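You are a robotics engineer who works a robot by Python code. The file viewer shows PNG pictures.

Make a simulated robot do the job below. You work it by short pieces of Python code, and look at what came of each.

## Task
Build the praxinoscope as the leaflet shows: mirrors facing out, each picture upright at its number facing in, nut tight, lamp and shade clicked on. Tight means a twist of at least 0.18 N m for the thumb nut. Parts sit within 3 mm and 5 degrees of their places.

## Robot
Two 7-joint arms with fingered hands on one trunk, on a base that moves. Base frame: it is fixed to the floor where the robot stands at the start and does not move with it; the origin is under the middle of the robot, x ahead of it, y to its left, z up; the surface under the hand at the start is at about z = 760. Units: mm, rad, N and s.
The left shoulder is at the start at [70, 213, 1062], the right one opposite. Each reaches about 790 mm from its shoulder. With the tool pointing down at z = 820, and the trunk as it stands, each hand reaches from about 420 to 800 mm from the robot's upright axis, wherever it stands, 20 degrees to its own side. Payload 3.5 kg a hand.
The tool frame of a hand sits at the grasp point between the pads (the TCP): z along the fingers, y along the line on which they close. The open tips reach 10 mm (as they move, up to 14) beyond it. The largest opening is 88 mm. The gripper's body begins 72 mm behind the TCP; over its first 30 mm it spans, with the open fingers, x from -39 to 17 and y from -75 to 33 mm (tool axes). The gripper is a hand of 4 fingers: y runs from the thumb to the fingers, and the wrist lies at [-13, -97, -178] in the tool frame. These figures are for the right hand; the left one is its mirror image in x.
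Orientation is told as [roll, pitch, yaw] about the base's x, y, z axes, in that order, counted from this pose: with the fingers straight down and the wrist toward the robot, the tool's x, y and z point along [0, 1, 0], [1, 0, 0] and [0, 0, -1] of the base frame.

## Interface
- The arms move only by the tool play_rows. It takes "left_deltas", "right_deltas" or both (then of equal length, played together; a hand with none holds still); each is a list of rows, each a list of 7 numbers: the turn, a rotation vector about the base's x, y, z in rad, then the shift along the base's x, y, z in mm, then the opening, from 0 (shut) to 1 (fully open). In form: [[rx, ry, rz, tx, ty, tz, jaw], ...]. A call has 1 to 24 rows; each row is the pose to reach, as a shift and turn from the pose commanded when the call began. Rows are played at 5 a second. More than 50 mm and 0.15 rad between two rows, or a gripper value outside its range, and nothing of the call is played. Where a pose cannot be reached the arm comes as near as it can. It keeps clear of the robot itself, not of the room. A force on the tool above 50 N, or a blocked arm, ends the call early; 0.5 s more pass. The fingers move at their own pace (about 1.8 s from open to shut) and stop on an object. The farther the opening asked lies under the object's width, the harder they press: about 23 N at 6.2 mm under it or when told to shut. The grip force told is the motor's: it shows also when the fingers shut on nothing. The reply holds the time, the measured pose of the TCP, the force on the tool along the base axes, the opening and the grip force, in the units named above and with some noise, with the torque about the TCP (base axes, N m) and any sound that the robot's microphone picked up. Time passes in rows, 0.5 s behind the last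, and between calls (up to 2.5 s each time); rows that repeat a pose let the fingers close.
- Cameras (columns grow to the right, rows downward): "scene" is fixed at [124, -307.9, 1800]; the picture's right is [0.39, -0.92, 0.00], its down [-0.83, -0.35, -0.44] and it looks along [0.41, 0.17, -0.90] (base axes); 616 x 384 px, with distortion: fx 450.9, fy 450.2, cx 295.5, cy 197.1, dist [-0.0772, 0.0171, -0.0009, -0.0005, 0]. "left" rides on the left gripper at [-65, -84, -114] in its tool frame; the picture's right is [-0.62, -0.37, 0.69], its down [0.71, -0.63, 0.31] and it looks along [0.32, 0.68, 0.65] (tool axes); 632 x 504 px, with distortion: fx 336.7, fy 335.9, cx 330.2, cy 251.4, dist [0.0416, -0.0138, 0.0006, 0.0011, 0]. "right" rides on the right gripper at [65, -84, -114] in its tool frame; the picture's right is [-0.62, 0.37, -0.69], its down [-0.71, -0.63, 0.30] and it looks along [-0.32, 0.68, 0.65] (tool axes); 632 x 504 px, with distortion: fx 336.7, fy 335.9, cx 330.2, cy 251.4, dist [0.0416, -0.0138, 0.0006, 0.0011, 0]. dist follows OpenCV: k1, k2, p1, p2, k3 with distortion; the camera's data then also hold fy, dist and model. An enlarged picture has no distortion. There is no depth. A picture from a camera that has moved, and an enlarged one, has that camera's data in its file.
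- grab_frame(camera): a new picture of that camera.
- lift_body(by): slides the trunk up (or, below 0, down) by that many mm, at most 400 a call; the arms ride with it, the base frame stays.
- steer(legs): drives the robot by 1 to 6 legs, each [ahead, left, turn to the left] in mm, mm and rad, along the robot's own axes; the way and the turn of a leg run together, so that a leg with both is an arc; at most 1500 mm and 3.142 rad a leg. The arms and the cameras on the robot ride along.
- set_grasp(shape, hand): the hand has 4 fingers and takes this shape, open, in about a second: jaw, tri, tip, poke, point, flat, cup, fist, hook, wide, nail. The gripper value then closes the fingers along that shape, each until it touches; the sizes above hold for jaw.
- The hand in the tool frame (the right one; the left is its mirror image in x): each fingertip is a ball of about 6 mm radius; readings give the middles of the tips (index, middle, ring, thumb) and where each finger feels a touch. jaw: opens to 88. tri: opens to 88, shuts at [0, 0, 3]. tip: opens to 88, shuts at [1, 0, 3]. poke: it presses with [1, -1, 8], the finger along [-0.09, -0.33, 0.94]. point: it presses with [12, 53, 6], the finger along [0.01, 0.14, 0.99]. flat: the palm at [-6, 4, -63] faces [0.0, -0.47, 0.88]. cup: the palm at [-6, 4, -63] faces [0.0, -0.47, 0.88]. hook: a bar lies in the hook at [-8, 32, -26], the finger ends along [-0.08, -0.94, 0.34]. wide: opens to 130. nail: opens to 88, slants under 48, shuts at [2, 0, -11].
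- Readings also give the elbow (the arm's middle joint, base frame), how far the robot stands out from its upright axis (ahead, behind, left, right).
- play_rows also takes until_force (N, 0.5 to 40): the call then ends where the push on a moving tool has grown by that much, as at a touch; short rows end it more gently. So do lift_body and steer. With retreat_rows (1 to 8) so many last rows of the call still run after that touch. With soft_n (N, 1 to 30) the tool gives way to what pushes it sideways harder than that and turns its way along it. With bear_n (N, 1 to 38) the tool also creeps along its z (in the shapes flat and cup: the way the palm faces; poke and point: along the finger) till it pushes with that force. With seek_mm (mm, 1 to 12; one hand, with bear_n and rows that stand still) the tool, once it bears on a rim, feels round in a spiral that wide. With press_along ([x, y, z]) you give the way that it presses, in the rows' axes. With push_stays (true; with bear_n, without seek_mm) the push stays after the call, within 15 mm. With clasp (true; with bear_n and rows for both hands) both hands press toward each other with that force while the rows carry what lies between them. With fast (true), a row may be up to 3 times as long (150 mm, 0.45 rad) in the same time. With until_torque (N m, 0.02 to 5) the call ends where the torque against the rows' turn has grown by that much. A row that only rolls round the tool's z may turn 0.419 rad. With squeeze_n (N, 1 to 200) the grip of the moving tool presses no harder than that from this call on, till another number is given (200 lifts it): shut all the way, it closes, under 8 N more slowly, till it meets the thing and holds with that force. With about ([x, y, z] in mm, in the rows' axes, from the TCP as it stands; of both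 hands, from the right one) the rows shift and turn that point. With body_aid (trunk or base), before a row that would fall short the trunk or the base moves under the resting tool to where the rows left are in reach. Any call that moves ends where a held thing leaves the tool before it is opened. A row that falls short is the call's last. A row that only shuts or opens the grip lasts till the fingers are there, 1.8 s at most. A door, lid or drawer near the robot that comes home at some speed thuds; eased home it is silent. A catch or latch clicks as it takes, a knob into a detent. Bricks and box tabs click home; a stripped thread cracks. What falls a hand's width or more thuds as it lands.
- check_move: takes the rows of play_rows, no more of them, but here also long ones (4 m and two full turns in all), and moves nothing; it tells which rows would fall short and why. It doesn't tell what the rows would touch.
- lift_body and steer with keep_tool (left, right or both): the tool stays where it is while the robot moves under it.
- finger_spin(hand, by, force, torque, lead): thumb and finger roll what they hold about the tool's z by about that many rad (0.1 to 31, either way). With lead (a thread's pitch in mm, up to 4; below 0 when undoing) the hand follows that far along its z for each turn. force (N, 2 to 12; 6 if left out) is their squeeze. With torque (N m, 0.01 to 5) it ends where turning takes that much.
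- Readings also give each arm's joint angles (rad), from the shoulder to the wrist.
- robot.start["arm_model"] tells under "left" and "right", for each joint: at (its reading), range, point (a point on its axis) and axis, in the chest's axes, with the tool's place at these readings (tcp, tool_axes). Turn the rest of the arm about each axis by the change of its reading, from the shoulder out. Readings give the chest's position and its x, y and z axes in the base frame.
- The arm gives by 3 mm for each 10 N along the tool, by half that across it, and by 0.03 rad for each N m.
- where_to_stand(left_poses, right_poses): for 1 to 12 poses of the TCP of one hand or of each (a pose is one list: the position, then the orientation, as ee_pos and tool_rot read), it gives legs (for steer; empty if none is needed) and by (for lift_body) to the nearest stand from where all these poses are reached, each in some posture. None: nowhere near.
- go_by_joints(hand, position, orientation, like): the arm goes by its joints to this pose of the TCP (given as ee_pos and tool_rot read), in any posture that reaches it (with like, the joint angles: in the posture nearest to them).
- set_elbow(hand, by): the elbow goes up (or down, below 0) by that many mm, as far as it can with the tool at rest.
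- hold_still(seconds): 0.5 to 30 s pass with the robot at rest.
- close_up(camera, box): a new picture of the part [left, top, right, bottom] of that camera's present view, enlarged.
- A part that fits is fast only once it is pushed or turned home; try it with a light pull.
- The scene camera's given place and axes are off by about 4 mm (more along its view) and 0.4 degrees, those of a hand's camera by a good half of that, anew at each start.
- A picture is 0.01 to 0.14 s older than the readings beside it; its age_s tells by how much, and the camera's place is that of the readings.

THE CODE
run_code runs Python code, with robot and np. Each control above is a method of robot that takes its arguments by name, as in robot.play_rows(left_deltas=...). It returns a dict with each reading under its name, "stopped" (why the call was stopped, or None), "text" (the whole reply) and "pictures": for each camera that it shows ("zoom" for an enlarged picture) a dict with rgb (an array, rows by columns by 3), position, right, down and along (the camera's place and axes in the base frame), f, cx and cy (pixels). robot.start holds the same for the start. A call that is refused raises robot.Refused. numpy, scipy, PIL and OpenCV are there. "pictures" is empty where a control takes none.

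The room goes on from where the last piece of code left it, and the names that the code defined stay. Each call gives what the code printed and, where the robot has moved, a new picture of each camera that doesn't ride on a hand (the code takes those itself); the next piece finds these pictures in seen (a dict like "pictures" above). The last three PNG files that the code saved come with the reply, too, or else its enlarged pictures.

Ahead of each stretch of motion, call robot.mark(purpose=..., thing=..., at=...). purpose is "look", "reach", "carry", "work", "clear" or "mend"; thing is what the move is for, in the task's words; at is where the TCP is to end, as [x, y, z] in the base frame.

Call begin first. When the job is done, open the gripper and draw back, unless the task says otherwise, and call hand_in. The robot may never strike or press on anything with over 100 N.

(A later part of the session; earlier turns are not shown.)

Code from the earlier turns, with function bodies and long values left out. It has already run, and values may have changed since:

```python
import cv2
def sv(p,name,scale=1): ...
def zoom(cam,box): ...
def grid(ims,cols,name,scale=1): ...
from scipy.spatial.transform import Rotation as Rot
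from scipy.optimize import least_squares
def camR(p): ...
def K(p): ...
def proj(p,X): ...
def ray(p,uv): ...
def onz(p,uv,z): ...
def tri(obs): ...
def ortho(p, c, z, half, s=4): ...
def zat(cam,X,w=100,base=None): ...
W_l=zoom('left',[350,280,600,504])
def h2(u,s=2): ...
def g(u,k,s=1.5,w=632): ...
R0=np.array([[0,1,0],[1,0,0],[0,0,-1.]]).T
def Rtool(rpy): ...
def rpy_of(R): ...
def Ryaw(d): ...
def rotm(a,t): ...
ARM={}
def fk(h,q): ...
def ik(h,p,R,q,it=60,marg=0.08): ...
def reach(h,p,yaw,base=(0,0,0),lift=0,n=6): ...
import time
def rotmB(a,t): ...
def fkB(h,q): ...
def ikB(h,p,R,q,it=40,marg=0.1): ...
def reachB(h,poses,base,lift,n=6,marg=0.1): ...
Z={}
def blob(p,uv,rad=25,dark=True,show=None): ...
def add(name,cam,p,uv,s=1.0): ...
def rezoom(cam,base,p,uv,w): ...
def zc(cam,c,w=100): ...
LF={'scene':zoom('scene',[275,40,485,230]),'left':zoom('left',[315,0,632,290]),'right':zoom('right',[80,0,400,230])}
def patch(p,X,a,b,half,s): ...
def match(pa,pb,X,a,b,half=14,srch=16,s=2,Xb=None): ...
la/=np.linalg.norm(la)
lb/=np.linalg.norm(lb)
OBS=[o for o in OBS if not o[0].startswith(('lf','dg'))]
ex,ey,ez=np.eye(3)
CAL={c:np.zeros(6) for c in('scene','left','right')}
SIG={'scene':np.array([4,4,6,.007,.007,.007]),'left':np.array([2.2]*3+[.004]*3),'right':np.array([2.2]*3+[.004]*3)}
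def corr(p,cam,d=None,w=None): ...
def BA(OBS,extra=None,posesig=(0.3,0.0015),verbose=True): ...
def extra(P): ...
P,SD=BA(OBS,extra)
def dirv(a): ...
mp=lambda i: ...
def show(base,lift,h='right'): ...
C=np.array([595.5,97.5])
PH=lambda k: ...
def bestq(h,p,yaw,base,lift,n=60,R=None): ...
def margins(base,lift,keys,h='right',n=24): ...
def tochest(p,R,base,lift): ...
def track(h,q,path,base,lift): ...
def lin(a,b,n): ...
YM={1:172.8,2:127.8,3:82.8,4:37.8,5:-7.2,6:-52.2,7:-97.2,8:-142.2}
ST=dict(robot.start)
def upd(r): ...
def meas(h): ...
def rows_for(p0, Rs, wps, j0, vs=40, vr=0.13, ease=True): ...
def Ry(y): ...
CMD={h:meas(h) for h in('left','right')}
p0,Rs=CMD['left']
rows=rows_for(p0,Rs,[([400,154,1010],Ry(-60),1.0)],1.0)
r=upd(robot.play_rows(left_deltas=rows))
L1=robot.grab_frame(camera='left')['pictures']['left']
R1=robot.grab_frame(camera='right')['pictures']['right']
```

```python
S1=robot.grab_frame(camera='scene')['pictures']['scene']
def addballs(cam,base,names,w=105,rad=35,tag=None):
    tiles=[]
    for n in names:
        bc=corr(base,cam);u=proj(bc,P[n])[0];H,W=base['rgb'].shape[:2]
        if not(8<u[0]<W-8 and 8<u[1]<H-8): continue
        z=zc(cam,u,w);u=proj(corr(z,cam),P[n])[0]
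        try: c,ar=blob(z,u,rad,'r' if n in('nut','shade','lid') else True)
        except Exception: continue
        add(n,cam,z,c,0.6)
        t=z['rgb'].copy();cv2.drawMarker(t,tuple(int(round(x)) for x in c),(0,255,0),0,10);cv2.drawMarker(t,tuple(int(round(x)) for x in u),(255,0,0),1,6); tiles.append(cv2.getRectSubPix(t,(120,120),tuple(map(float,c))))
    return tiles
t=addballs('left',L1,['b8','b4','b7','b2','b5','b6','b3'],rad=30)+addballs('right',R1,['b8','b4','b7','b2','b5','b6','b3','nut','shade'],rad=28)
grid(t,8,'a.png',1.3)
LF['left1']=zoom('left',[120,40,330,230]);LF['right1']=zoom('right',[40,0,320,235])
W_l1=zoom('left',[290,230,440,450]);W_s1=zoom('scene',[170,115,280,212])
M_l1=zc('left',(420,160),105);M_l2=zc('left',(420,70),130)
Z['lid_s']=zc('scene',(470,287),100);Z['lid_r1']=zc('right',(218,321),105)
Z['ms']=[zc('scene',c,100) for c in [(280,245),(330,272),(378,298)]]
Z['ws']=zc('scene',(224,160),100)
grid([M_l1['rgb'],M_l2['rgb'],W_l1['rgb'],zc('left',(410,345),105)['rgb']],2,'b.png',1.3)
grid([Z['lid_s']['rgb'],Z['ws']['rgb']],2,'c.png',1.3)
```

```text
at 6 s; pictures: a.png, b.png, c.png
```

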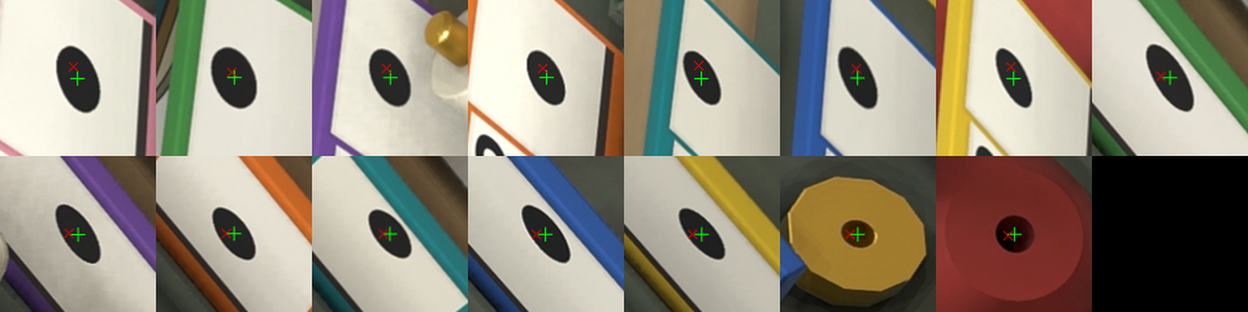

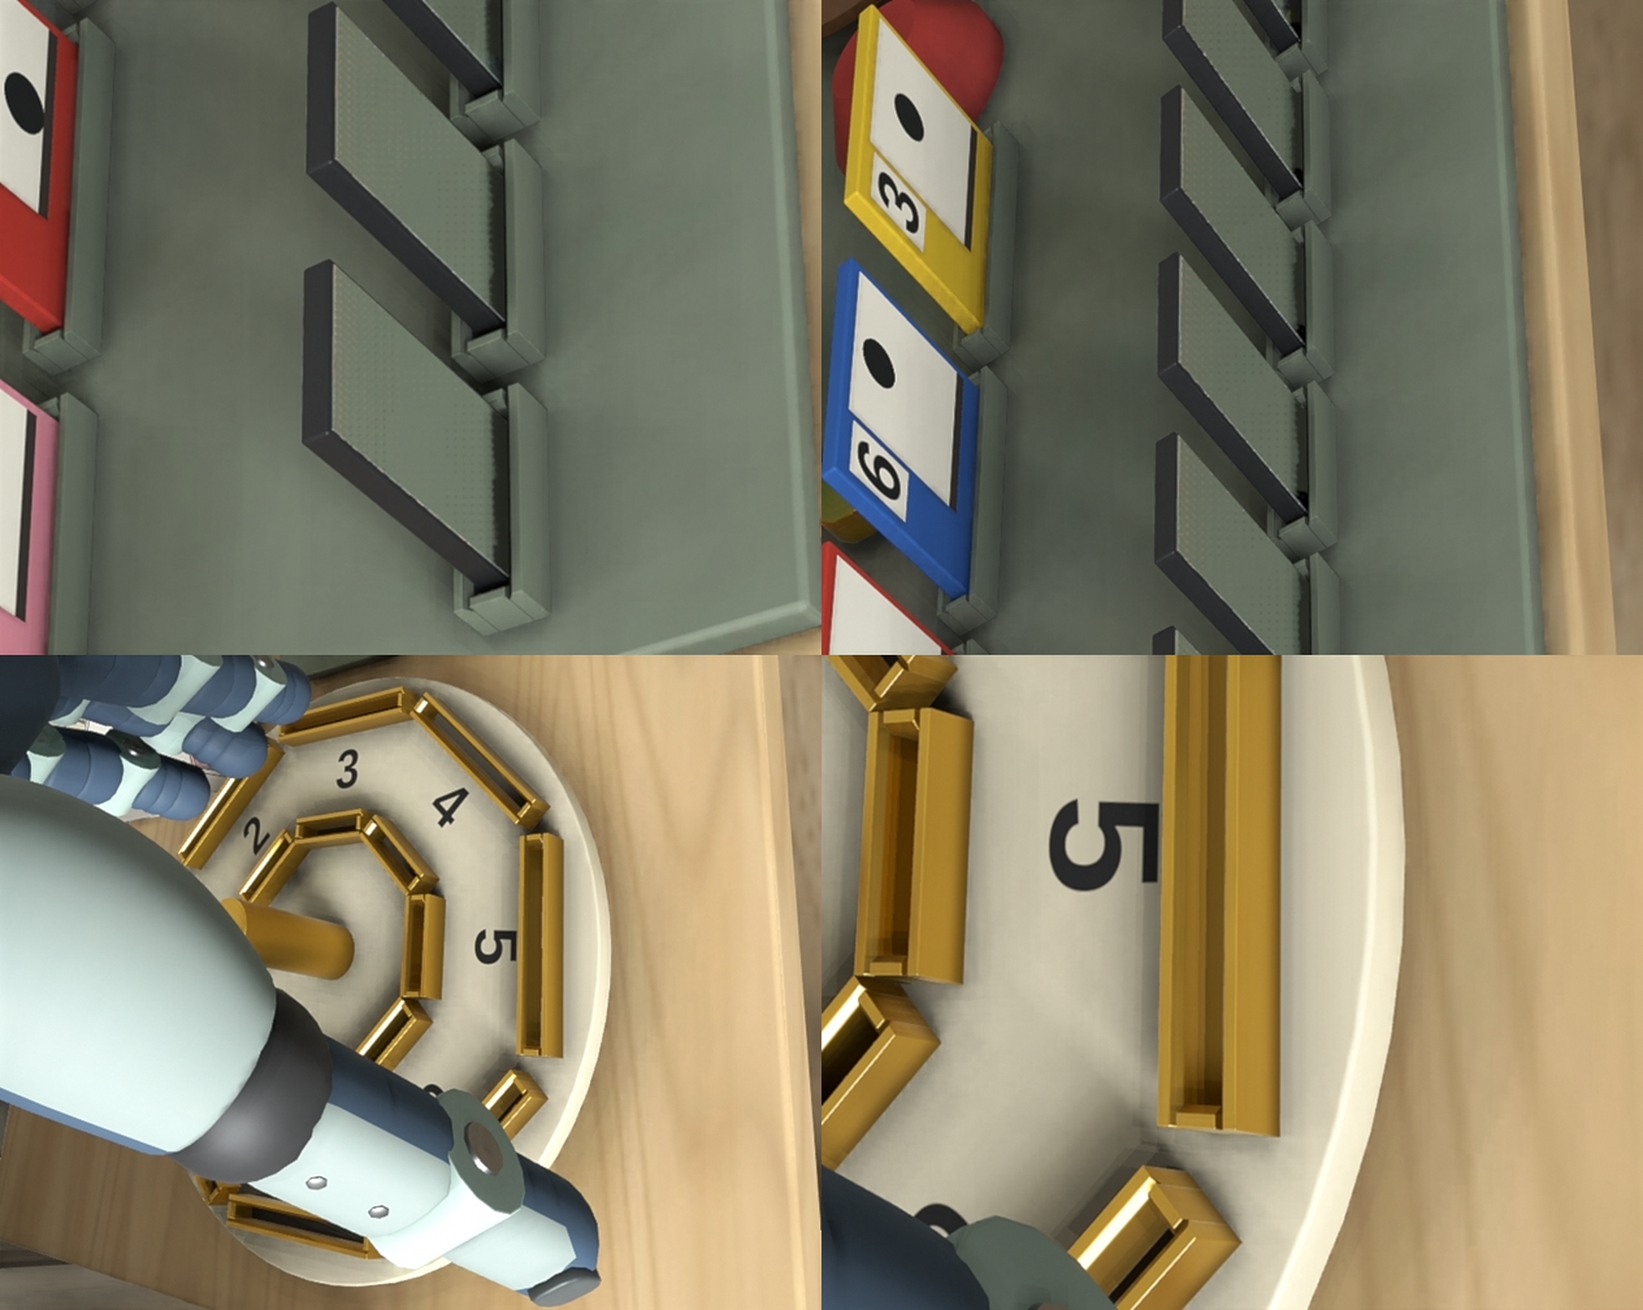

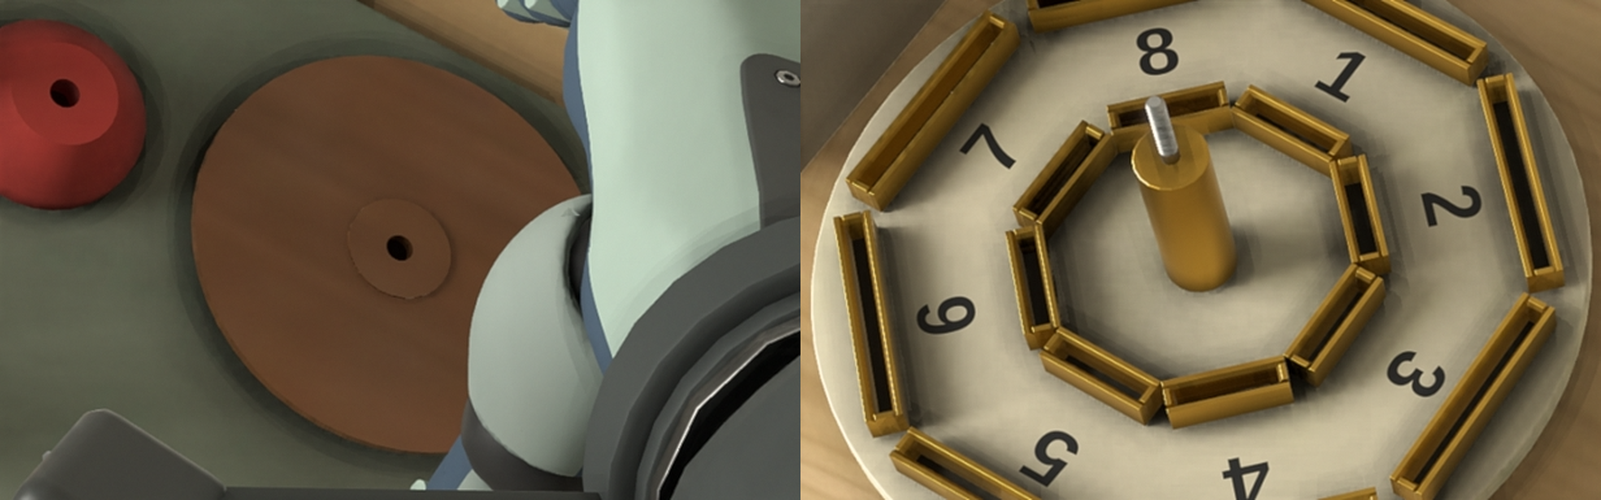

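```python
def skey(cam,p): return (cam,)+tuple(np.round(p['position'],1))
STN={}
def cc(p,cam):
    return corr(p,cam,None,STN.get(skey(cam,p)))
def BA(OBS,extra=None,posesig=(0.5,0.0015),verbose=True,its=6):
    by={}
    for o in OBS: by.setdefault(o[0],[]).append(o)
    names=[n for n in sorted(by) if len({tuple(np.round(o[2]['position']/20)) for o in by[n]})>1]; idx={n:i for i,n in enumerate(names)}
    pics={}
    for n in names:
      for o in by[n]:
        e=pics.setdefault(id(o[2]),[o[1],o[2],[],[],[]]); e[2].append(idx[n]);e[3].append(o[3]);e[4].append(o[4])
    pics=list(pics.values()); cams=list(CAL)
    st=sorted({skey(e[0],e[1]) for e in pics if e[0]!='scene'}); sti={k:i for i,k in enumerate(st)}
    X=np.array([tri([(cc(o[2],o[1]),o[3]) for o in by[n]])[0] for n in names])
    n0=18+6*len(st); sig=np.r_[np.concatenate([SIG[c] for c in cams]),np.tile([posesig[0]]*3+[posesig[1]]*3,len(st))]
    x=np.r_[np.concatenate([CAL[c] for c in cams]),np.concatenate([STN.get(k,np.zeros(6)) for k in st]),X.ravel()]
    eps=np.array([.01]*3+[1e-5]*3)
    for it in range(its):
        H=np.zeros((len(x),len(x)));gv=np.zeros(len(x));H[np.arange(n0),np.arange(n0)]=1/sig**2;gv[:n0]=x[:n0]/sig**2
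        X=x[n0:].reshape(-1,3);allr=[];bad=[]
        for cam,p,ii,uv,s in pics:
            k=6*cams.index(cam);j=18+6*sti[skey(cam,p)] if cam!='scene' else None
            d=x[k:k+6];w=x[j:j+6] if j else None;Xi=X[ii];s=np.array(s)[:,None]
            q=corr(p,cam,d,w);u0=proj(q,Xi);r=(u0-np.array(uv))/s
            cols=list(range(k,k+6));Js=[(proj(corr(p,cam,d+eps*np.eye(6)[a],w),Xi)-u0)/eps[a]/s for a in range(6)]
            if j: cols+=list(range(j,j+6));Js+=[(proj(corr(p,cam,d,w+eps*np.eye(6)[a]),Xi)-u0)/eps[a]/s for a in range(6)]
            Js+=[(proj(q,Xi+.01*np.eye(3)[a])-u0)/.01/s for a in range(3)];Js=np.stack(Js,2)
            for m,i in enumerate(ii):
                c=cols+list(range(n0+3*i,n0+3*i+3));wt=1/np.sqrt(1+(r[m]@r[m])/6) if it<2 else 1/(1+(r[m]@r[m])/9)
                H[np.ix_(c,c)]+=wt*Js[m].T@Js[m];gv[c]+=wt*Js[m].T@r[m]
                if np.linalg.norm(r[m])>5: bad.append((names[i],cam,round(float(np.linalg.norm(r[m])),1)))
            allr.append(r)
        if extra:
            for grp,sg in extra(names):   # equal heights
                c=[n0+3*idx[n]+2 for n in grp];M=(np.eye(len(c))-1/len(c))/sg**2;H[np.ix_(c,c)]+=M;gv[c]+=M@x[c]
        x=x-np.linalg.solve(H,gv)
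    sd=np.sqrt(np.diag(np.linalg.inv(H)))
    for k,c in enumerate(cams):
        CAL[c]=x[6*k:6*k+6]
        if verbose: print(c,CAL[c][:3],np.degrees(CAL[c][3:]),'+-',sd[6*k:6*k+3],np.degrees(sd[6*k+3:6*k+6]))
    for k,i in sti.items(): STN[k]=x[18+6*i:24+6*i]
    if verbose:
        print('median r',np.median(np.abs(np.concatenate(allr))).round(2),'bad',bad[:12]); a=np.array([STN[k] for k in st]); print('station rms',a[:,:3].std().round(2),a[:,3:].std().round(5))
    X=x[n0:].reshape(-1,3)
    return {n:X[i] for n,i in idx.items()},{n:sd[n0+3*i:n0+3*i+3] for n,i in idx.items()}
def extra(names): return [(g_,s) for g_,s in [([n for n in names if n.startswith('dg')],0.1),([n for n in names if n.startswith('mt')],0.3)] if len(g_)>1]
def addplane(cam,p,prefix,a,b,half,srch,s,thr=0.88):
    n_=0
    for o in [o for o in OBS if o[0].startswith(prefix) and o[1]=='scene']:
        if o[0] not in P: continue
        ref=cc(o[2],'scene');X=P[o[0]];v=ray(ref,o[3])[0];X=ref['position']+v*((X-ref['position'])@v)
        q=cc(p,cam);m=match(ref,q,X,a,b,half,srch,s)
        if m and m[1]>thr: add(o[0],cam,p,proj(q,m[0])[0],0.6);n_+=1
    return n_
print(addplane('left',LF['left1'],'lf',la,lb,14,10,2),addplane('right',LF['right1'],'lf',la,lb,14,10,2),addplane('left',W_l1,'dg',ex,ey,11,8,3,0.85))
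t0=time.time();P,SD=BA(OBS,extra);print(time.time()-t0)
for n in P:
    if not n.startswith('lf'): print(n,P[n],SD[n])
```

```text
67 84 4
scene [ 1.33 -3.37  0.05] [-0.39 -0.44 -0.09] +- [1.93 1.99 2.29] [0.11 0.11 0.12]
left [-1.51 -1.67 -2.16] [-0.01 -0.09  0.1 ] +- [1.37 1.1  1.23] [0.11 0.11 0.12]
right [-2.83  1.16  1.68] [-0.09  0.18 -0.04] +- [1.57 1.64 1.48] [0.13 0.1  0.12]
median r 0.15 bad [('lf12_8', 'left', 15.3), ('lf7_8', 'left', 5.6), ('lf8_8', 'left', 22.8)]
station rms 0.27 0.00056
0.8096661567687988
b2 [ 594.89 -307.84  806.9 ] [1.33 1.56 2.11]
b3 [ 505.03 -387.86  815.07] [1.43 1.71 2.05]
b4 [ 620.39 -126.11  819.78] [1.12 1.22 2.13]
b5 [ 582.13 -398.67  821.72] [1.46 1.75 2.08]
b6 [ 517.85 -297.06  819.8 ] [1.29 1.52 2.03]
b7 [ 607.7  -216.97  814.91] [1.21 1.38 2.1 ]
b8 [ 543.24 -115.4   806.8 ] [1.08 1.22 2.09]
dg1 [676.76  86.25 806.51] [1.12 1.1  2.21]
dg2 [645.49  30.9  806.52] [1.09 1.07 2.21]
dg3 [584.18  14.77 806.52] [1.03 1.06 2.21]
dg4 [528.7   46.66 806.51] [0.99 1.02 2.21]
dg5 [513.02 107.08 806.5 ] [0.97 0.99 2.21]
dg6 [545.67 162.65 806.51] [0.99 1.05 2.21]
dg8 [661.41 146.59 806.51] [1.09 1.11 2.21]
nut [ 555.96 -318.09  784.69] [1.44 1.6  2.29]
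shade [ 527.17 -465.67  797.03] [1.68 1.92 2.35]
at 6 s; pictures: none, as the robot has not moved
```

```python
zs=zc('scene',(275,242),70); a=cc(zs,'scene'); b=cc(M_l1,'left')
pts={}
for n,u,v in [('backL',(183,50),(303,441)),('frontL',(172,67),(329,433)),('backR',(312,123),(306,269)),('frontR',(301,140),(332,260)),('rackFLbot',(167,178),(549,617)),('rackFLtop',(171,157),(520,590)),('matcorner',(22,313),(808,603))]:
    X,e=tri([(a,h2(u,1.3)),(b,h2(v,1.3))]);pts[n]=X;print(n,X,np.round(e,2))
from scipy.ndimage import map_coordinates
_gc={}
def smooth(p,sg=1.0):
    k=(id(p['rgb']),sg)
    if k not in _gc:
        if len(_gc)>40: _gc.clear()
        _gc[k]=(cv2.GaussianBlur(np.sqrt(p['rgb'].astype(np.float32)+4)*16,(0,0),sg),p['rgb'])
    return _gc[k][0]
def edge_obs(p,segs,srch,step=6,thr=3.0,mask=None):
    im=smooth(p);H,W=im.shape[:2];out=[]
    t=np.arange(-srch-1,srch+1.01,0.5)
    for si,sg in enumerate(segs):
        if sg is None: continue
        A,B=sg[0],sg[1];pol=sg[2] if len(sg)>2 else 0
        if ((np.array([A,B])-p['position'])@p['along']).min()<20: continue
        ua,ub=proj(p,[A,B]);L=np.linalg.norm(ub-ua)
        if L<4: continue
        d=(ub-ua)/L;n=np.array([-d[1],d[0]]);N=int(np.clip(L/step,2,30));s=(np.arange(N)+.5)/N*0.9+0.05
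        U=proj(p,A+s[:,None]*(B-A))
        ok=(U[:,0]>srch+3)&(U[:,0]<W-srch-3)&(U[:,1]>srch+3)&(U[:,1]<H-srch-3)
        if mask is not None: ok&=~mask(p,A+s[:,None]*(B-A),U)
        if not ok.any(): continue
        U=U[ok];s=s[ok];pr=0
        for o in(-1.5,0,1.5):
            G=(U[:,None,:]+t[None,:,None]*n+o*d).astype(np.float32);pr=pr+cv2.remap(im,G[...,0],G[...,1],cv2.INTER_LINEAR)/3
        dg=pr[:,2:]-pr[:,:-2];gm=np.linalg.norm(dg,axis=2);tt=t[1:-1]
        if isinstance(pol,np.ndarray):   # brighter towards this 3D offset
            sgn=np.sign((proj(p,(A+B)/2+pol)[0]-proj(p,(A+B)/2)[0])@n);gm=gm*(dg.sum(2)*sgn>0)
        sc=gm*np.exp(-0.5*(tt/(srch*0.8))**2);j=sc[:,1:-1].argmax(1)+1
        for k in range(len(U)):
            a_,b_,c_=gm[k,j[k]-1:j[k]+2]
            if b_<thr or b_<a_ or b_<c_: continue
            off=tt[j[k]]+0.25*(a_-c_)/(a_-2*b_+c_-1e-9)
            out.append((si,s[k],U[k]+off*n,n,min(b_/10,1)))
    return out
def fit_edges(pics,model,x0,sig,srchs=(10,6,3,2),mask=None,verbose=True):
    x0=np.array(x0,float);sig=np.array(sig,float);x=x0.copy();free=sig>0
    for sr in srchs:
        D=[]
        for p in pics:
            o=edge_obs(p,model(x,p),sr,mask=mask)
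            if o: D.append((p,np.array([e[0] for e in o]),np.array([e[1] for e in o]),np.array([e[2] for e in o]),np.array([e[3] for e in o]),np.array([e[4] for e in o])))
        def f(z):
            xx=x0.copy();xx[free]+=z*sig[free];r=[]
            for p,si,s,U,N,w in D:
                sg=model(xx,p);A=np.array([sg[i][0] for i in si]);B=np.array([sg[i][1] for i in si])
                e=((proj(p,A+s[:,None]*(B-A))-U)*N).sum(1);c=max(sr/4,0.8)
                r.append(w*np.sign(e)*c*np.sqrt(np.log1p((e/c)**2))/1.5)
            return np.concatenate(r+[z])
        res=least_squares(f,(x-x0)[free]/sig[free],method='lm',diff_step=None,max_nfev=25*(free.sum()+1))
        x=x0.copy();x[free]+=res.x*sig[free]
    sd=np.zeros(len(x));sd[free]=np.sqrt(np.diag(np.linalg.inv(res.jac.T@res.jac)))*sig[free]
    if verbose: print('fit',x,'sd',sd,'n',len(res.fun),'med',np.median(np.abs(res.fun)).round(2))
    return x,sd
def overlay(p,segs,col=(0,255,255),im=None,s=1):
    im=cv2.resize(p['rgb'].astype(np.uint8),None,fx=s,fy=s,interpolation=cv2.INTER_CUBIC) if im is None else im
    for sg in segs:
        if sg is None or ((np.array(sg[:2])-p['position'])@p['along']).min()<20: continue
        U=(proj(p,sg[0]+np.linspace(0,1,4)[:,None]*(sg[1]-sg[0]))+.5)*s-.5
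        if np.abs(U).max()<1e4: cv2.polylines(im,[np.round(U*16).astype(np.int32)],False,col,1,cv2.LINE_AA,4)
    return im
def plate(top,Rm,w,t,h,p=None,vis=None,hv=None):
    # top: centre of top face; Rm columns: normal (away from robot in the rack), width dir, up
    n,u,z=Rm.T;hv=h if hv is None else hv
    c=lambda a,b,d:top+n*a*t/2+u*b*w/2-z*d
    S=[(c(-1,-1,0),c(-1,1,0)),(c(1,-1,0),c(1,1,0)),(c(-1,-1,0),c(1,-1,0)),(c(-1,1,0),c(1,1,0))]
    for a in(-1,1):
        for b in(-1,1):
            v=p is None or (p['position']-c(a,b,0))@(n*a)>0 or (p['position']-c(a,b,0))@(u*b)>0
            S.append((c(a,b,0),c(a,b,hv)) if v else None)
    return S
def Rplate(yaw,lean=0,roll=0): return Ryaw(yaw)@Rot.from_euler('yx',[lean,roll],degrees=True).as_matrix()
def mirr_model(x,p): return plate(x[:3],Rplate(*x[3:6]),x[6],x[7],50,p,hv=35)
top=np.mean([pts[k] for k in('backL','frontL','backR','frontR')],0)
x,_=fit_edges([a,b],mirr_model,[*top,-7.5,0,0,34,6],[2,2,2,2,3,1,2,1],srchs=(5,3,2))
grid([overlay(p,mirr_model(x,p)) for p in(a,b)],2,'a.png',1.3)
```

```text
backL [459.26 -60.84 831.6 ] [0. 0.]
frontL [455.1  -60.27 831.13] [0.06 0.06]
backR [454.84 -91.76 831.74] [0.04 0.04]
frontR [450.66 -91.16 831.26] [0.17 0.17]
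rackFLbot [451.89 -54.8  770.79] [0.04 0.04]
rackFLtop [452.93 -55.89 779.73] [0.8 0.8]
matcorner [412.58 -39.02 768.7 ] [0.41 0.41]
fit [455.04 -76.39 831.22  -7.26   0.55   0.59  31.92   5.22] sd [0.12 0.24 0.26 0.38 0.46 0.55 0.32 0.08] n 129 med 0.1
at 6 s; pictures: a.png
```

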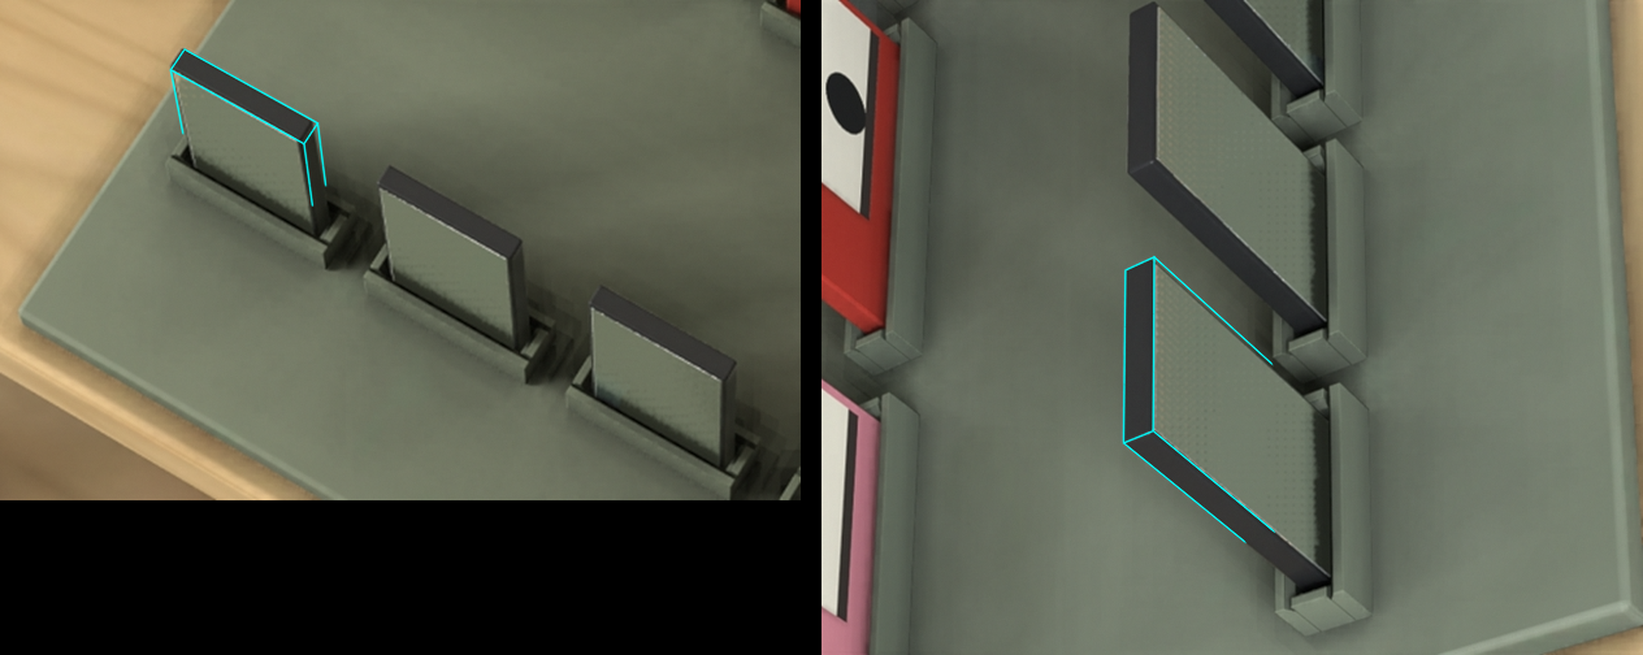

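```python
MIR=[]
pics=[cc(z,'scene') for z in Z['ms']]+[cc(M_l1,'left'),cc(M_l2,'left'),cc(Z['r1'],'right'),cc(Z['r4'],'right')]
d=np.array([np.sin(np.radians(-7.6)),-np.cos(np.radians(-7.6)),0]);g0=x[:3].copy()
ims=[p['rgb'].copy() for p in pics]
pitch=50
for i in range(8):
    xi,_=fit_edges(pics,mirr_model,[*g0,-7.6,0,0,31.6,5.1],[2,2,.5,1,2,.3,0,0],srchs=(7,4,2))
    MIR.append(xi);g0=xi[:3]+d*pitch
    for p,im in zip(pics,ims): overlay(p,mirr_model(xi,p),im=im)
grid(ims[:6],3,'a.png')
print(np.diff(np.array(MIR)[:,:2],axis=0))
# wheel
Cw=np.mean([(P['dg1']+P['dg5'])/2,(P['dg2']+P['dg6'])/2,(P['dg4']+P['dg8'])/2],0);print(Cw)
pw=[cc(W_l,'left'),cc(Z['ws'],'scene'),cc(Z['l2'],'left')]
grid([ortho(cc(W_l,'left'),Cw,Cw[2]+10,125,3.2),ortho(cc(W_s1,'scene'),Cw,Cw[2]+10,125,3.2)],2,'b.png')
```

```text
fit [455.08 -75.74 831.4   -6.31   0.3    0.13  31.6    5.1 ] sd [0.15 0.25 0.3  0.22 0.37 0.28 0.   0.  ] n 95 med 0.15
fit [ 448.01 -124.98  831.61   -6.82    0.35    0.21   31.6     5.1 ] sd [0.12 0.21 0.24 0.21 0.33 0.27 0.   0.  ] n 124 med 0.17
fit [ 441.19 -174.98  831.59   -7.17    0.      0.03   31.6     5.1 ] sd [0.11 0.19 0.23 0.24 0.32 0.28 0.   0.  ] n 131 med 0.12
fit [ 434.22 -223.88  831.74   -7.29    0.56    0.13   31.6     5.1 ] sd [0.12 0.15 0.26 0.27 0.34 0.26 0.   0.  ] n 122 med 0.15
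fit [ 427.06 -273.09  831.82   -7.46   -0.13    0.03   31.6     5.1 ] sd [0.09 0.09 0.2  0.18 0.27 0.23 0.   0.  ] n 183 med 0.17
fit [ 420.2  -323.26  831.44   -7.7    -0.45   -0.1    31.6     5.1 ] sd [0.11 0.14 0.27 0.22 0.31 0.26 0.   0.  ] n 162 med 0.15
Traceback (most recent call last):
  File "code26", line 8, in <module>
    xi,_=fit_edges(pics,mirr_model,[*g0,-7.6,0,0,31.6,5.1],[2,2,.5,1,2,.3,0,0],srchs=(7,4,2))
         ~~~~~~~~~^^^^^^^^^^^^^^^^^^^^^^^^^^^^^^^^^^^^^^^^^^^^^^^^^^^^^^^^^^^^^^^^^^^^^^^^^^^
  File "code25", line 55, in fit_edges
    res=least_squares(f,(x-x0)[free]/sig[free],method='lm',diff_step=None,max_nfev=25*(free.sum()+1))
  File "code25", line 51, in f
    sg=model(xx,p);A=np.array([sg[i][0] for i in si]);B=np.array([sg[i][1] for i in si])
                               ~~~~~^^^
TypeError: 'NoneType' object is not subscriptable
at 6 s; pictures: none, as the robot has not moved
```

```python
def fit_edges(pics,model,x0,sig,srchs=(10,6,3,2),mask=None,verbose=True,start=None):
    x0=np.array(x0,float);sig=np.array(sig,float);x=x0.copy() if start is None else np.array(start,float);free=sig>0
    for sr in srchs:
        D=[]
        for p in pics:
            sg0=model(x,p);o=edge_obs(p,sg0,sr,mask=mask)
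            if o: D.append((p,sg0,np.array([e[0] for e in o]),np.array([e[1] for e in o]),np.array([e[2] for e in o]),np.array([e[3] for e in o]),np.array([e[4] for e in o])))
        def f(z):
            xx=x0.copy();xx[free]+=z*sig[free];r=[]
            for p,sg0,si,s,U,N,w in D:
                sg=[a if a is not None else b for a,b in zip(model(xx,p),sg0)]
                AB=np.array([(a[0],a[1]) if a is not None else np.zeros((2,3)) for a in sg])[si];A=AB[:,0];B=AB[:,1]
                e=((proj(p,A+s[:,None]*(B-A))-U)*N).sum(1);c=max(sr/4,0.8)
                r.append(w*np.sign(e)*c*np.sqrt(np.log1p((e/c)**2))/1.5)
            return np.concatenate(r+[z])
        z=(x-x0)[free]/sig[free];lam=1e-3;r=f(z)
        for it in range(12):
            J=np.stack([(f(z+1e-4*e)-r)/1e-4 for e in np.eye(len(z))],1);Hh=J.T@J
            for _ in range(6):
                dz=-np.linalg.solve(Hh+lam*np.diag(np.diag(Hh)),J.T@r);rn=f(z+dz)
                if rn@rn<r@r: break
                lam*=8
            else: break
            imp=r@r-rn@rn;z=z+dz;r=rn;lam/=5
            if imp<1e-2: break
        x=x0.copy();x[free]+=z*sig[free]
    sd=np.zeros(len(x));sd[free]=np.sqrt(np.diag(np.linalg.inv(Hh)))*sig[free]
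    if verbose: print('fit',x,'sd',sd[free],'n',len(r),'med',np.median(np.abs(r)).round(2))
    return x,sd
MIR=MIR[:6];g0=MIR[-1][:3]+d*pitch
for i in (6,7):
    xi,_=fit_edges(pics,mirr_model,[*g0,-7.6,0,0,31.6,5.1],[2,2,.5,1,2,.3,0,0],srchs=(7,4,2))
    MIR.append(xi);g0=xi[:3]+d*pitch
    for p,im in zip(pics,ims): overlay(p,mirr_model(xi,p),im=im)
grid(ims[:6],3,'a.png')
print(np.diff(np.array(MIR)[:,:2],axis=0))
Cw=np.mean([(P['dg1']+P['dg5'])/2,(P['dg2']+P['dg6'])/2,(P['dg4']+P['dg8'])/2],0);print(Cw)
grid([ortho(cc(W_l,'left'),Cw,Cw[2]+10,125,3.2),ortho(cc(W_s1,'scene'),Cw,Cw[2]+10,125,3.2)],2,'b.png')
```

```text
fit [ 413.42 -372.16  831.25   -7.96    0.33   -0.06   31.6     5.1 ] sd [0.2  0.11 0.47 0.49 1.47 0.26] n 89 med 0.16
fit [ 406.56 -421.58  831.07   -7.68    0.97   -0.     31.6     5.1 ] sd [0.19 0.15 0.45 0.28 1.42 0.28] n 93 med 0.1
[[ -7.06 -49.24]
 [ -6.82 -50.  ]
 [ -6.96 -48.9 ]
 [ -7.16 -49.21]
 [ -6.87 -50.17]
 [ -6.77 -48.9 ]
 [ -6.86 -49.42]]
[595.18  96.69 806.51]
at 6 s; pictures: a.png, b.png
```

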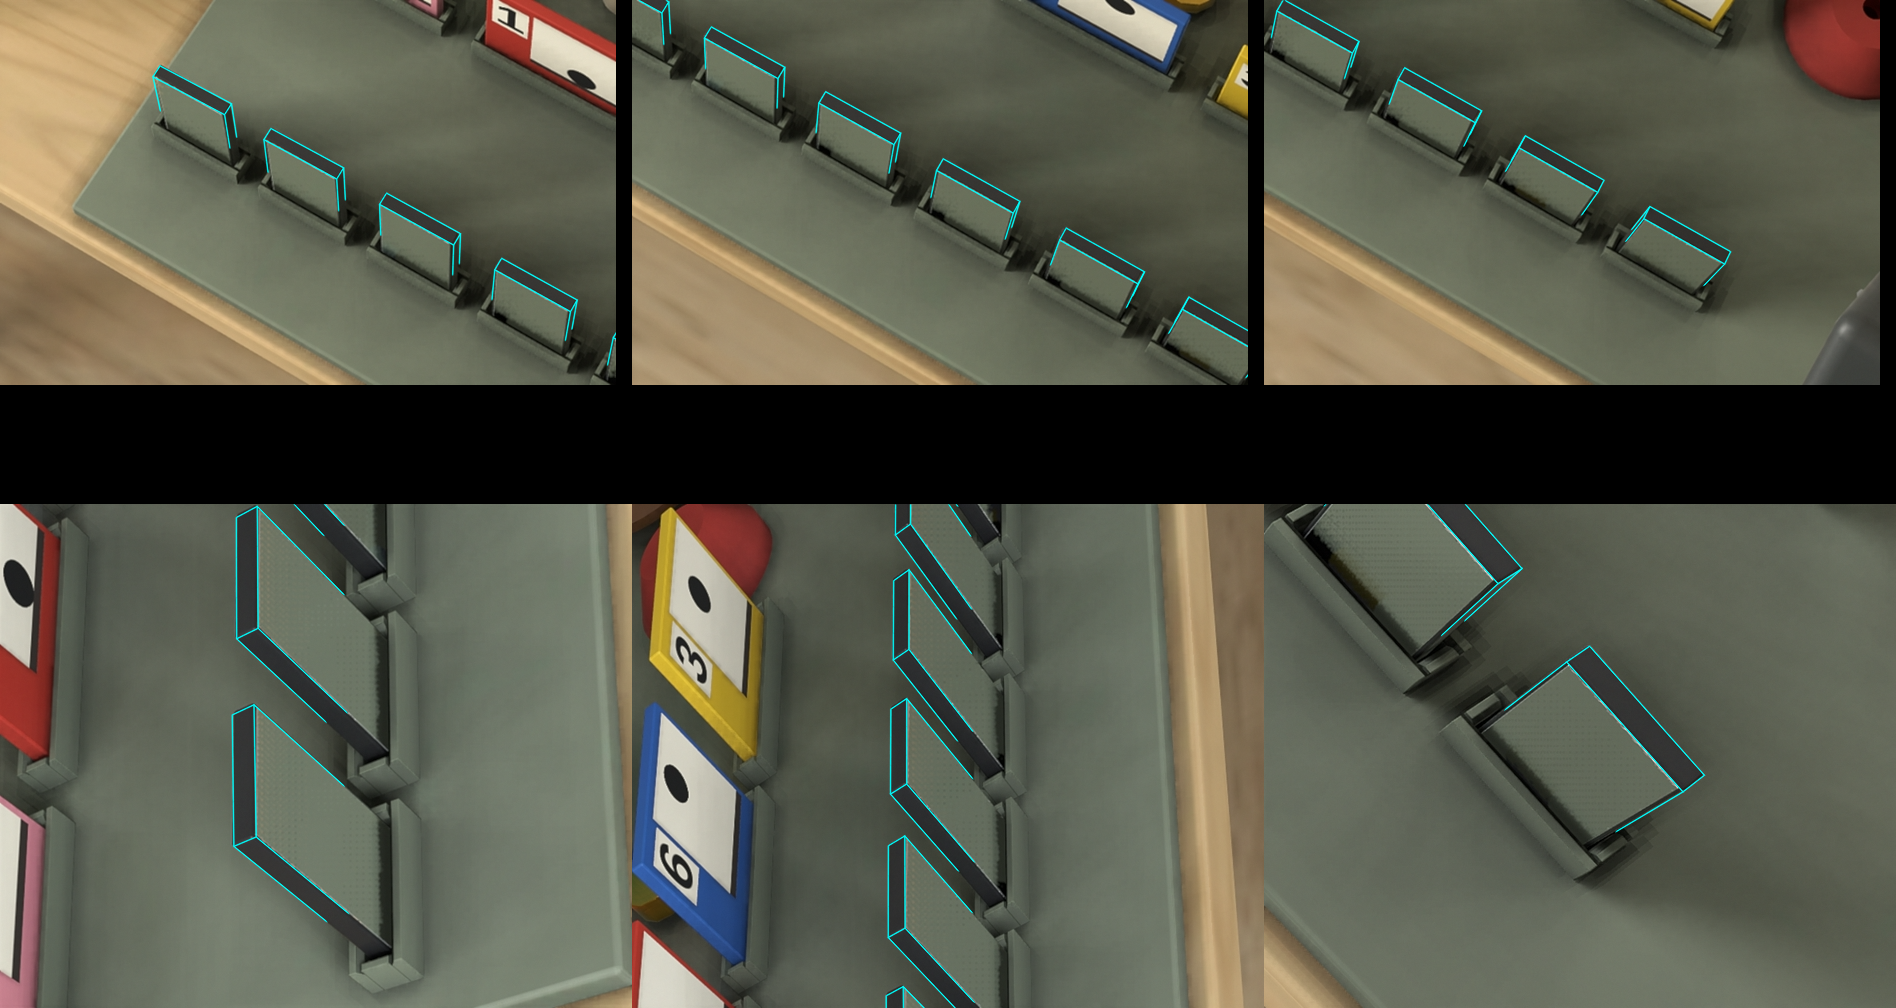

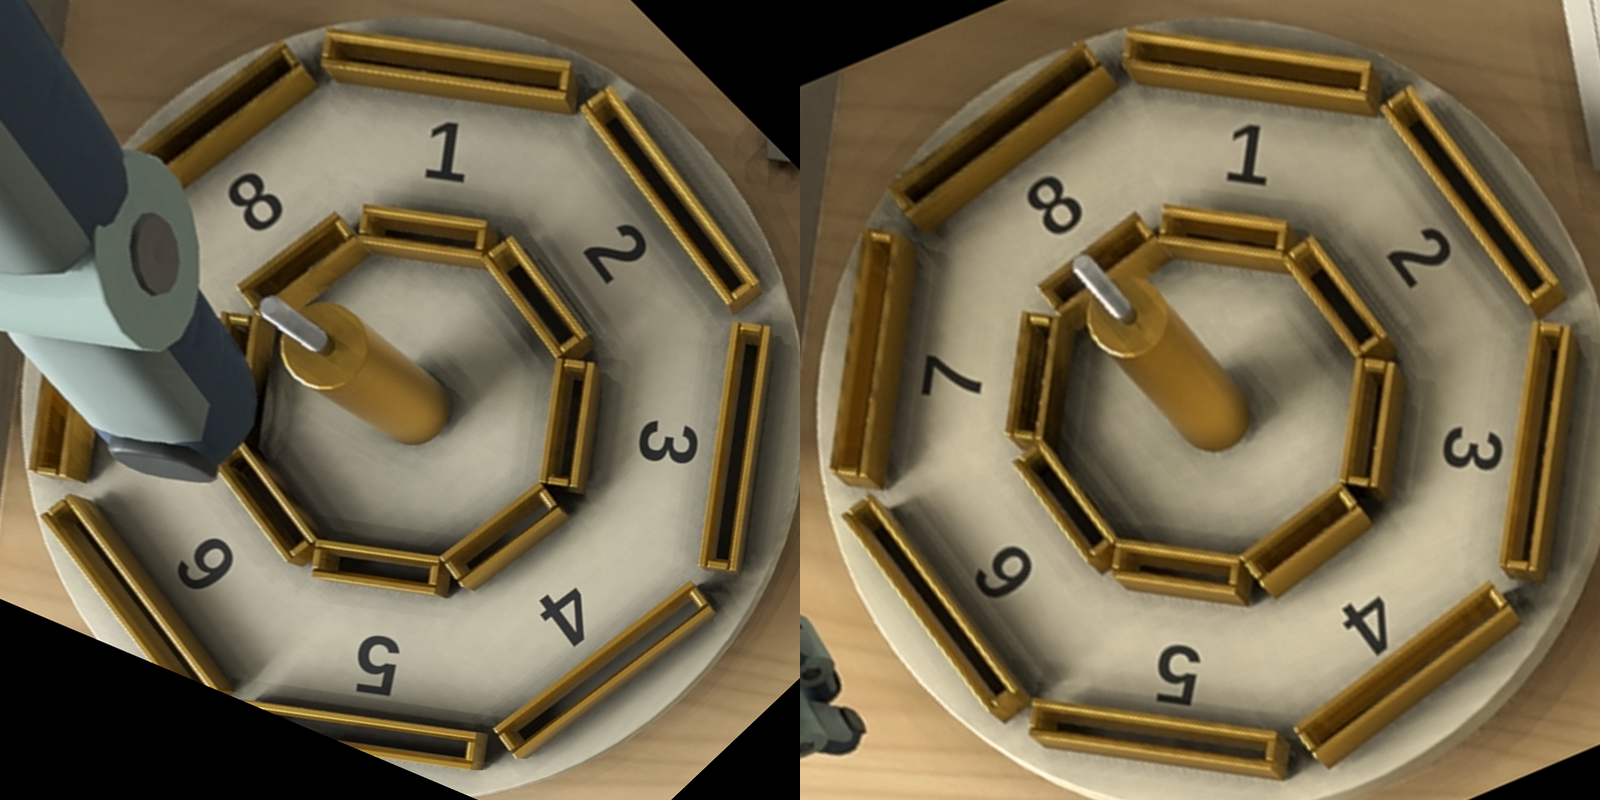

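```python
REF={n:zc('scene',c,100) for n,c in dict(a=(305,195),b=(345,215),c=(385,240),d=(425,265)).items()}
REFL={n:zc('left',c,105) for n,c in dict(a=(345,185),b=(350,120),c=(355,60)).items()}
REFR={n:zc('right',c,105) for n,c in dict(a=(55,110),b=(85,165),c=(135,230),d=(175,283)).items()}
robot.mark(purpose='reach',thing='mirrors (working stand)',at=[537,-130,1293])
r=upd(robot.steer(legs=[[134,212,0.262]])); print(r['text'])
CMD={h:meas(h) for h in('left','right')}
L2=robot.grab_frame(camera='left')['pictures']['left'];R2=robot.grab_frame(camera='right')['pictures']['right']
grid([L2['rgb'],R2['rgb']],2,'a.png',1.3)
```

```text
time_s: 7.8
left_ee_pos: [451.4, 481.3, 1010.8]
left_tool_rot: [-0.001, -0.002, -0.787]
left_contact_force: [-0.6, 0.0, 0.2]
left_torque: [-0.04, 0.03, 0.01]
left_grip_width: 87.5
left_grasp_force: 0.0
left_shape: jaw
left_fingertips: [[-4.5, 48.6, 2.0], [9.7, 49.1, 3.3], [23.5, 50.4, -0.4], [-0.2, -50.7, 1.3]]
left_joint angles: [2.508, 0.695, 0.246, 2.293, 0.072, -0.042, -1.349]
left_elbow: [221.9, 669.4, 1406.3]
right_ee_pos: [539.0, -127.0, 1294.0]
right_tool_rot: [-0.003, 0.003, 0.26]
right_contact_force: [-0.3, 0.4, -0.2]
right_torque: [-0.03, 0.0, 0.02]
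right_grip_width: 87.6
right_grasp_force: 0.0
right_shape: jaw
right_fingertips: [[4.6, 49.5, 2.4], [-8.2, 50.4, 2.7], [-22.7, 49.7, 0.6], [0.5, -49.8, 1.1]]
right_joint angles: [2.962, -0.016, -1.403, 1.843, -1.192, -0.674, -0.325]
right_elbow: [288.9, 31.6, 1527.2]
trunk travel left (down, up): [-800.0, 40.0]
robot x, y, heading: [105.5, 223.5, 0.259]
stands out: [456.0, 265.0, 474.0, 513.0]
chest position: [107.6, 228.8, 1236.4]
chest axes: [[0.9659, 0.259, -0.0031], [-0.259, 0.9659, -0.0016], [0.0025, 0.0024, 1.0]]
at 8 s; pictures: scene, a.png
```

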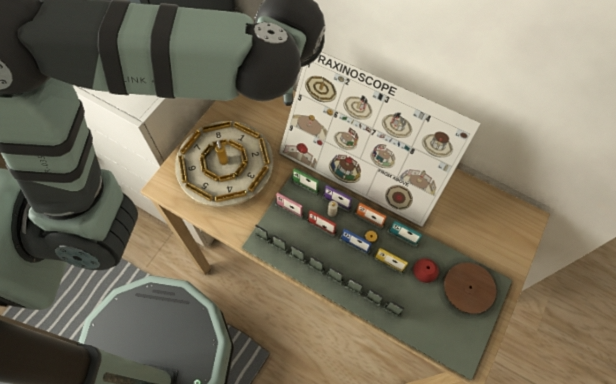

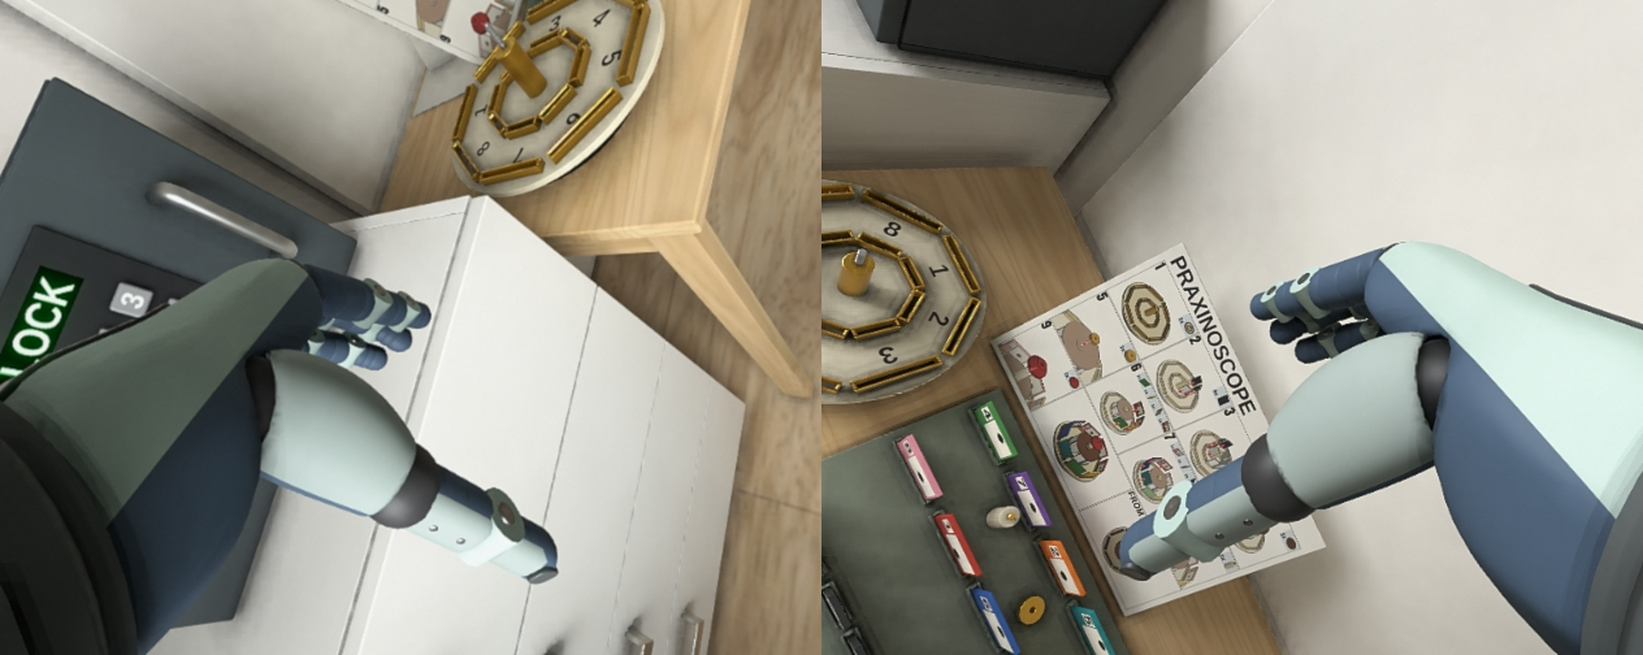

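```python
t=addballs('right',R2,['b8','b4','b2','nut'],rad=22)
LF['right2']=zoom('right',[125,180,395,480]);W_r2=zoom('right',[0,130,135,320]);W_l2=zoom('left',[340,0,520,155])
print(addplane('right',LF['right2'],'lf',la,lb,14,10,2),addplane('right',W_r2,'dg',ex,ey,11,8,3,0.85),addplane('left',W_l2,'dg',ex,ey,11,8,3,0.85))
P,SD=BA(OBS,extra)
for n in P:
    if not n.startswith('lf'): print(n,P[n],SD[n])
grid(t,8,'a.png',1.3)
grid([W_r2['rgb'],W_l2['rgb']],2,'b.png',1.4)
```

```text
70 4 5
scene [ 2.11 -3.81 -0.11] [-0.43 -0.46 -0.18] +- [1.67 1.83 1.79] [0.09 0.09 0.09]
left [-0.91 -1.55 -1.76] [ 0.   -0.1   0.02] +- [1.26 1.01 1.18] [0.08 0.08 0.09]
right [-1.65  0.76  2.14] [-0.1   0.14 -0.1 ] +- [1.38 1.17 1.34] [0.09 0.09 0.09]
median r 0.16 bad [('lf12_6', 'right', 6.7), ('lf12_8', 'right', 5.3), ('lf12_8', 'left', 14.2), ('lf7_8', 'left', 5.6), ('lf8_8', 'left', 22.8)]
station rms 0.24 0.00076
b2 [ 595.35 -308.25  806.27] [1.16 1.14 1.79]
b3 [ 505.54 -388.47  814.56] [1.22 1.22 1.78]
b4 [ 620.61 -126.31  819.02] [1.01 0.97 1.77]
b5 [ 582.68 -399.18  821.21] [1.25 1.24 1.8 ]
b6 [ 518.26 -297.54  819.21] [1.13 1.12 1.75]
b7 [ 608.04 -217.27  814.22] [1.08 1.05 1.77]
b8 [ 543.47 -115.58  806.01] [0.99 0.97 1.75]
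dg1 [676.72  86.25 805.56] [0.97 0.89 1.78]
dg2 [645.49  30.81 805.56] [0.98 0.89 1.78]
dg3 [584.16  14.56 805.57] [0.95 0.89 1.78]
dg4 [528.64  46.46 805.55] [0.92 0.89 1.78]
dg5 [512.86 106.94 805.52] [0.9  0.87 1.78]
dg6 [545.44 162.52 805.55] [0.92 0.9  1.78]
dg8 [661.24 146.66 805.54] [0.94 0.88 1.78]
nut [ 556.18 -318.65  784.46] [1.17 1.16 1.82]
shade [ 527.74 -466.34  796.63] [1.44 1.35 2.1 ]
at 8 s; pictures: a.png, b.png
```

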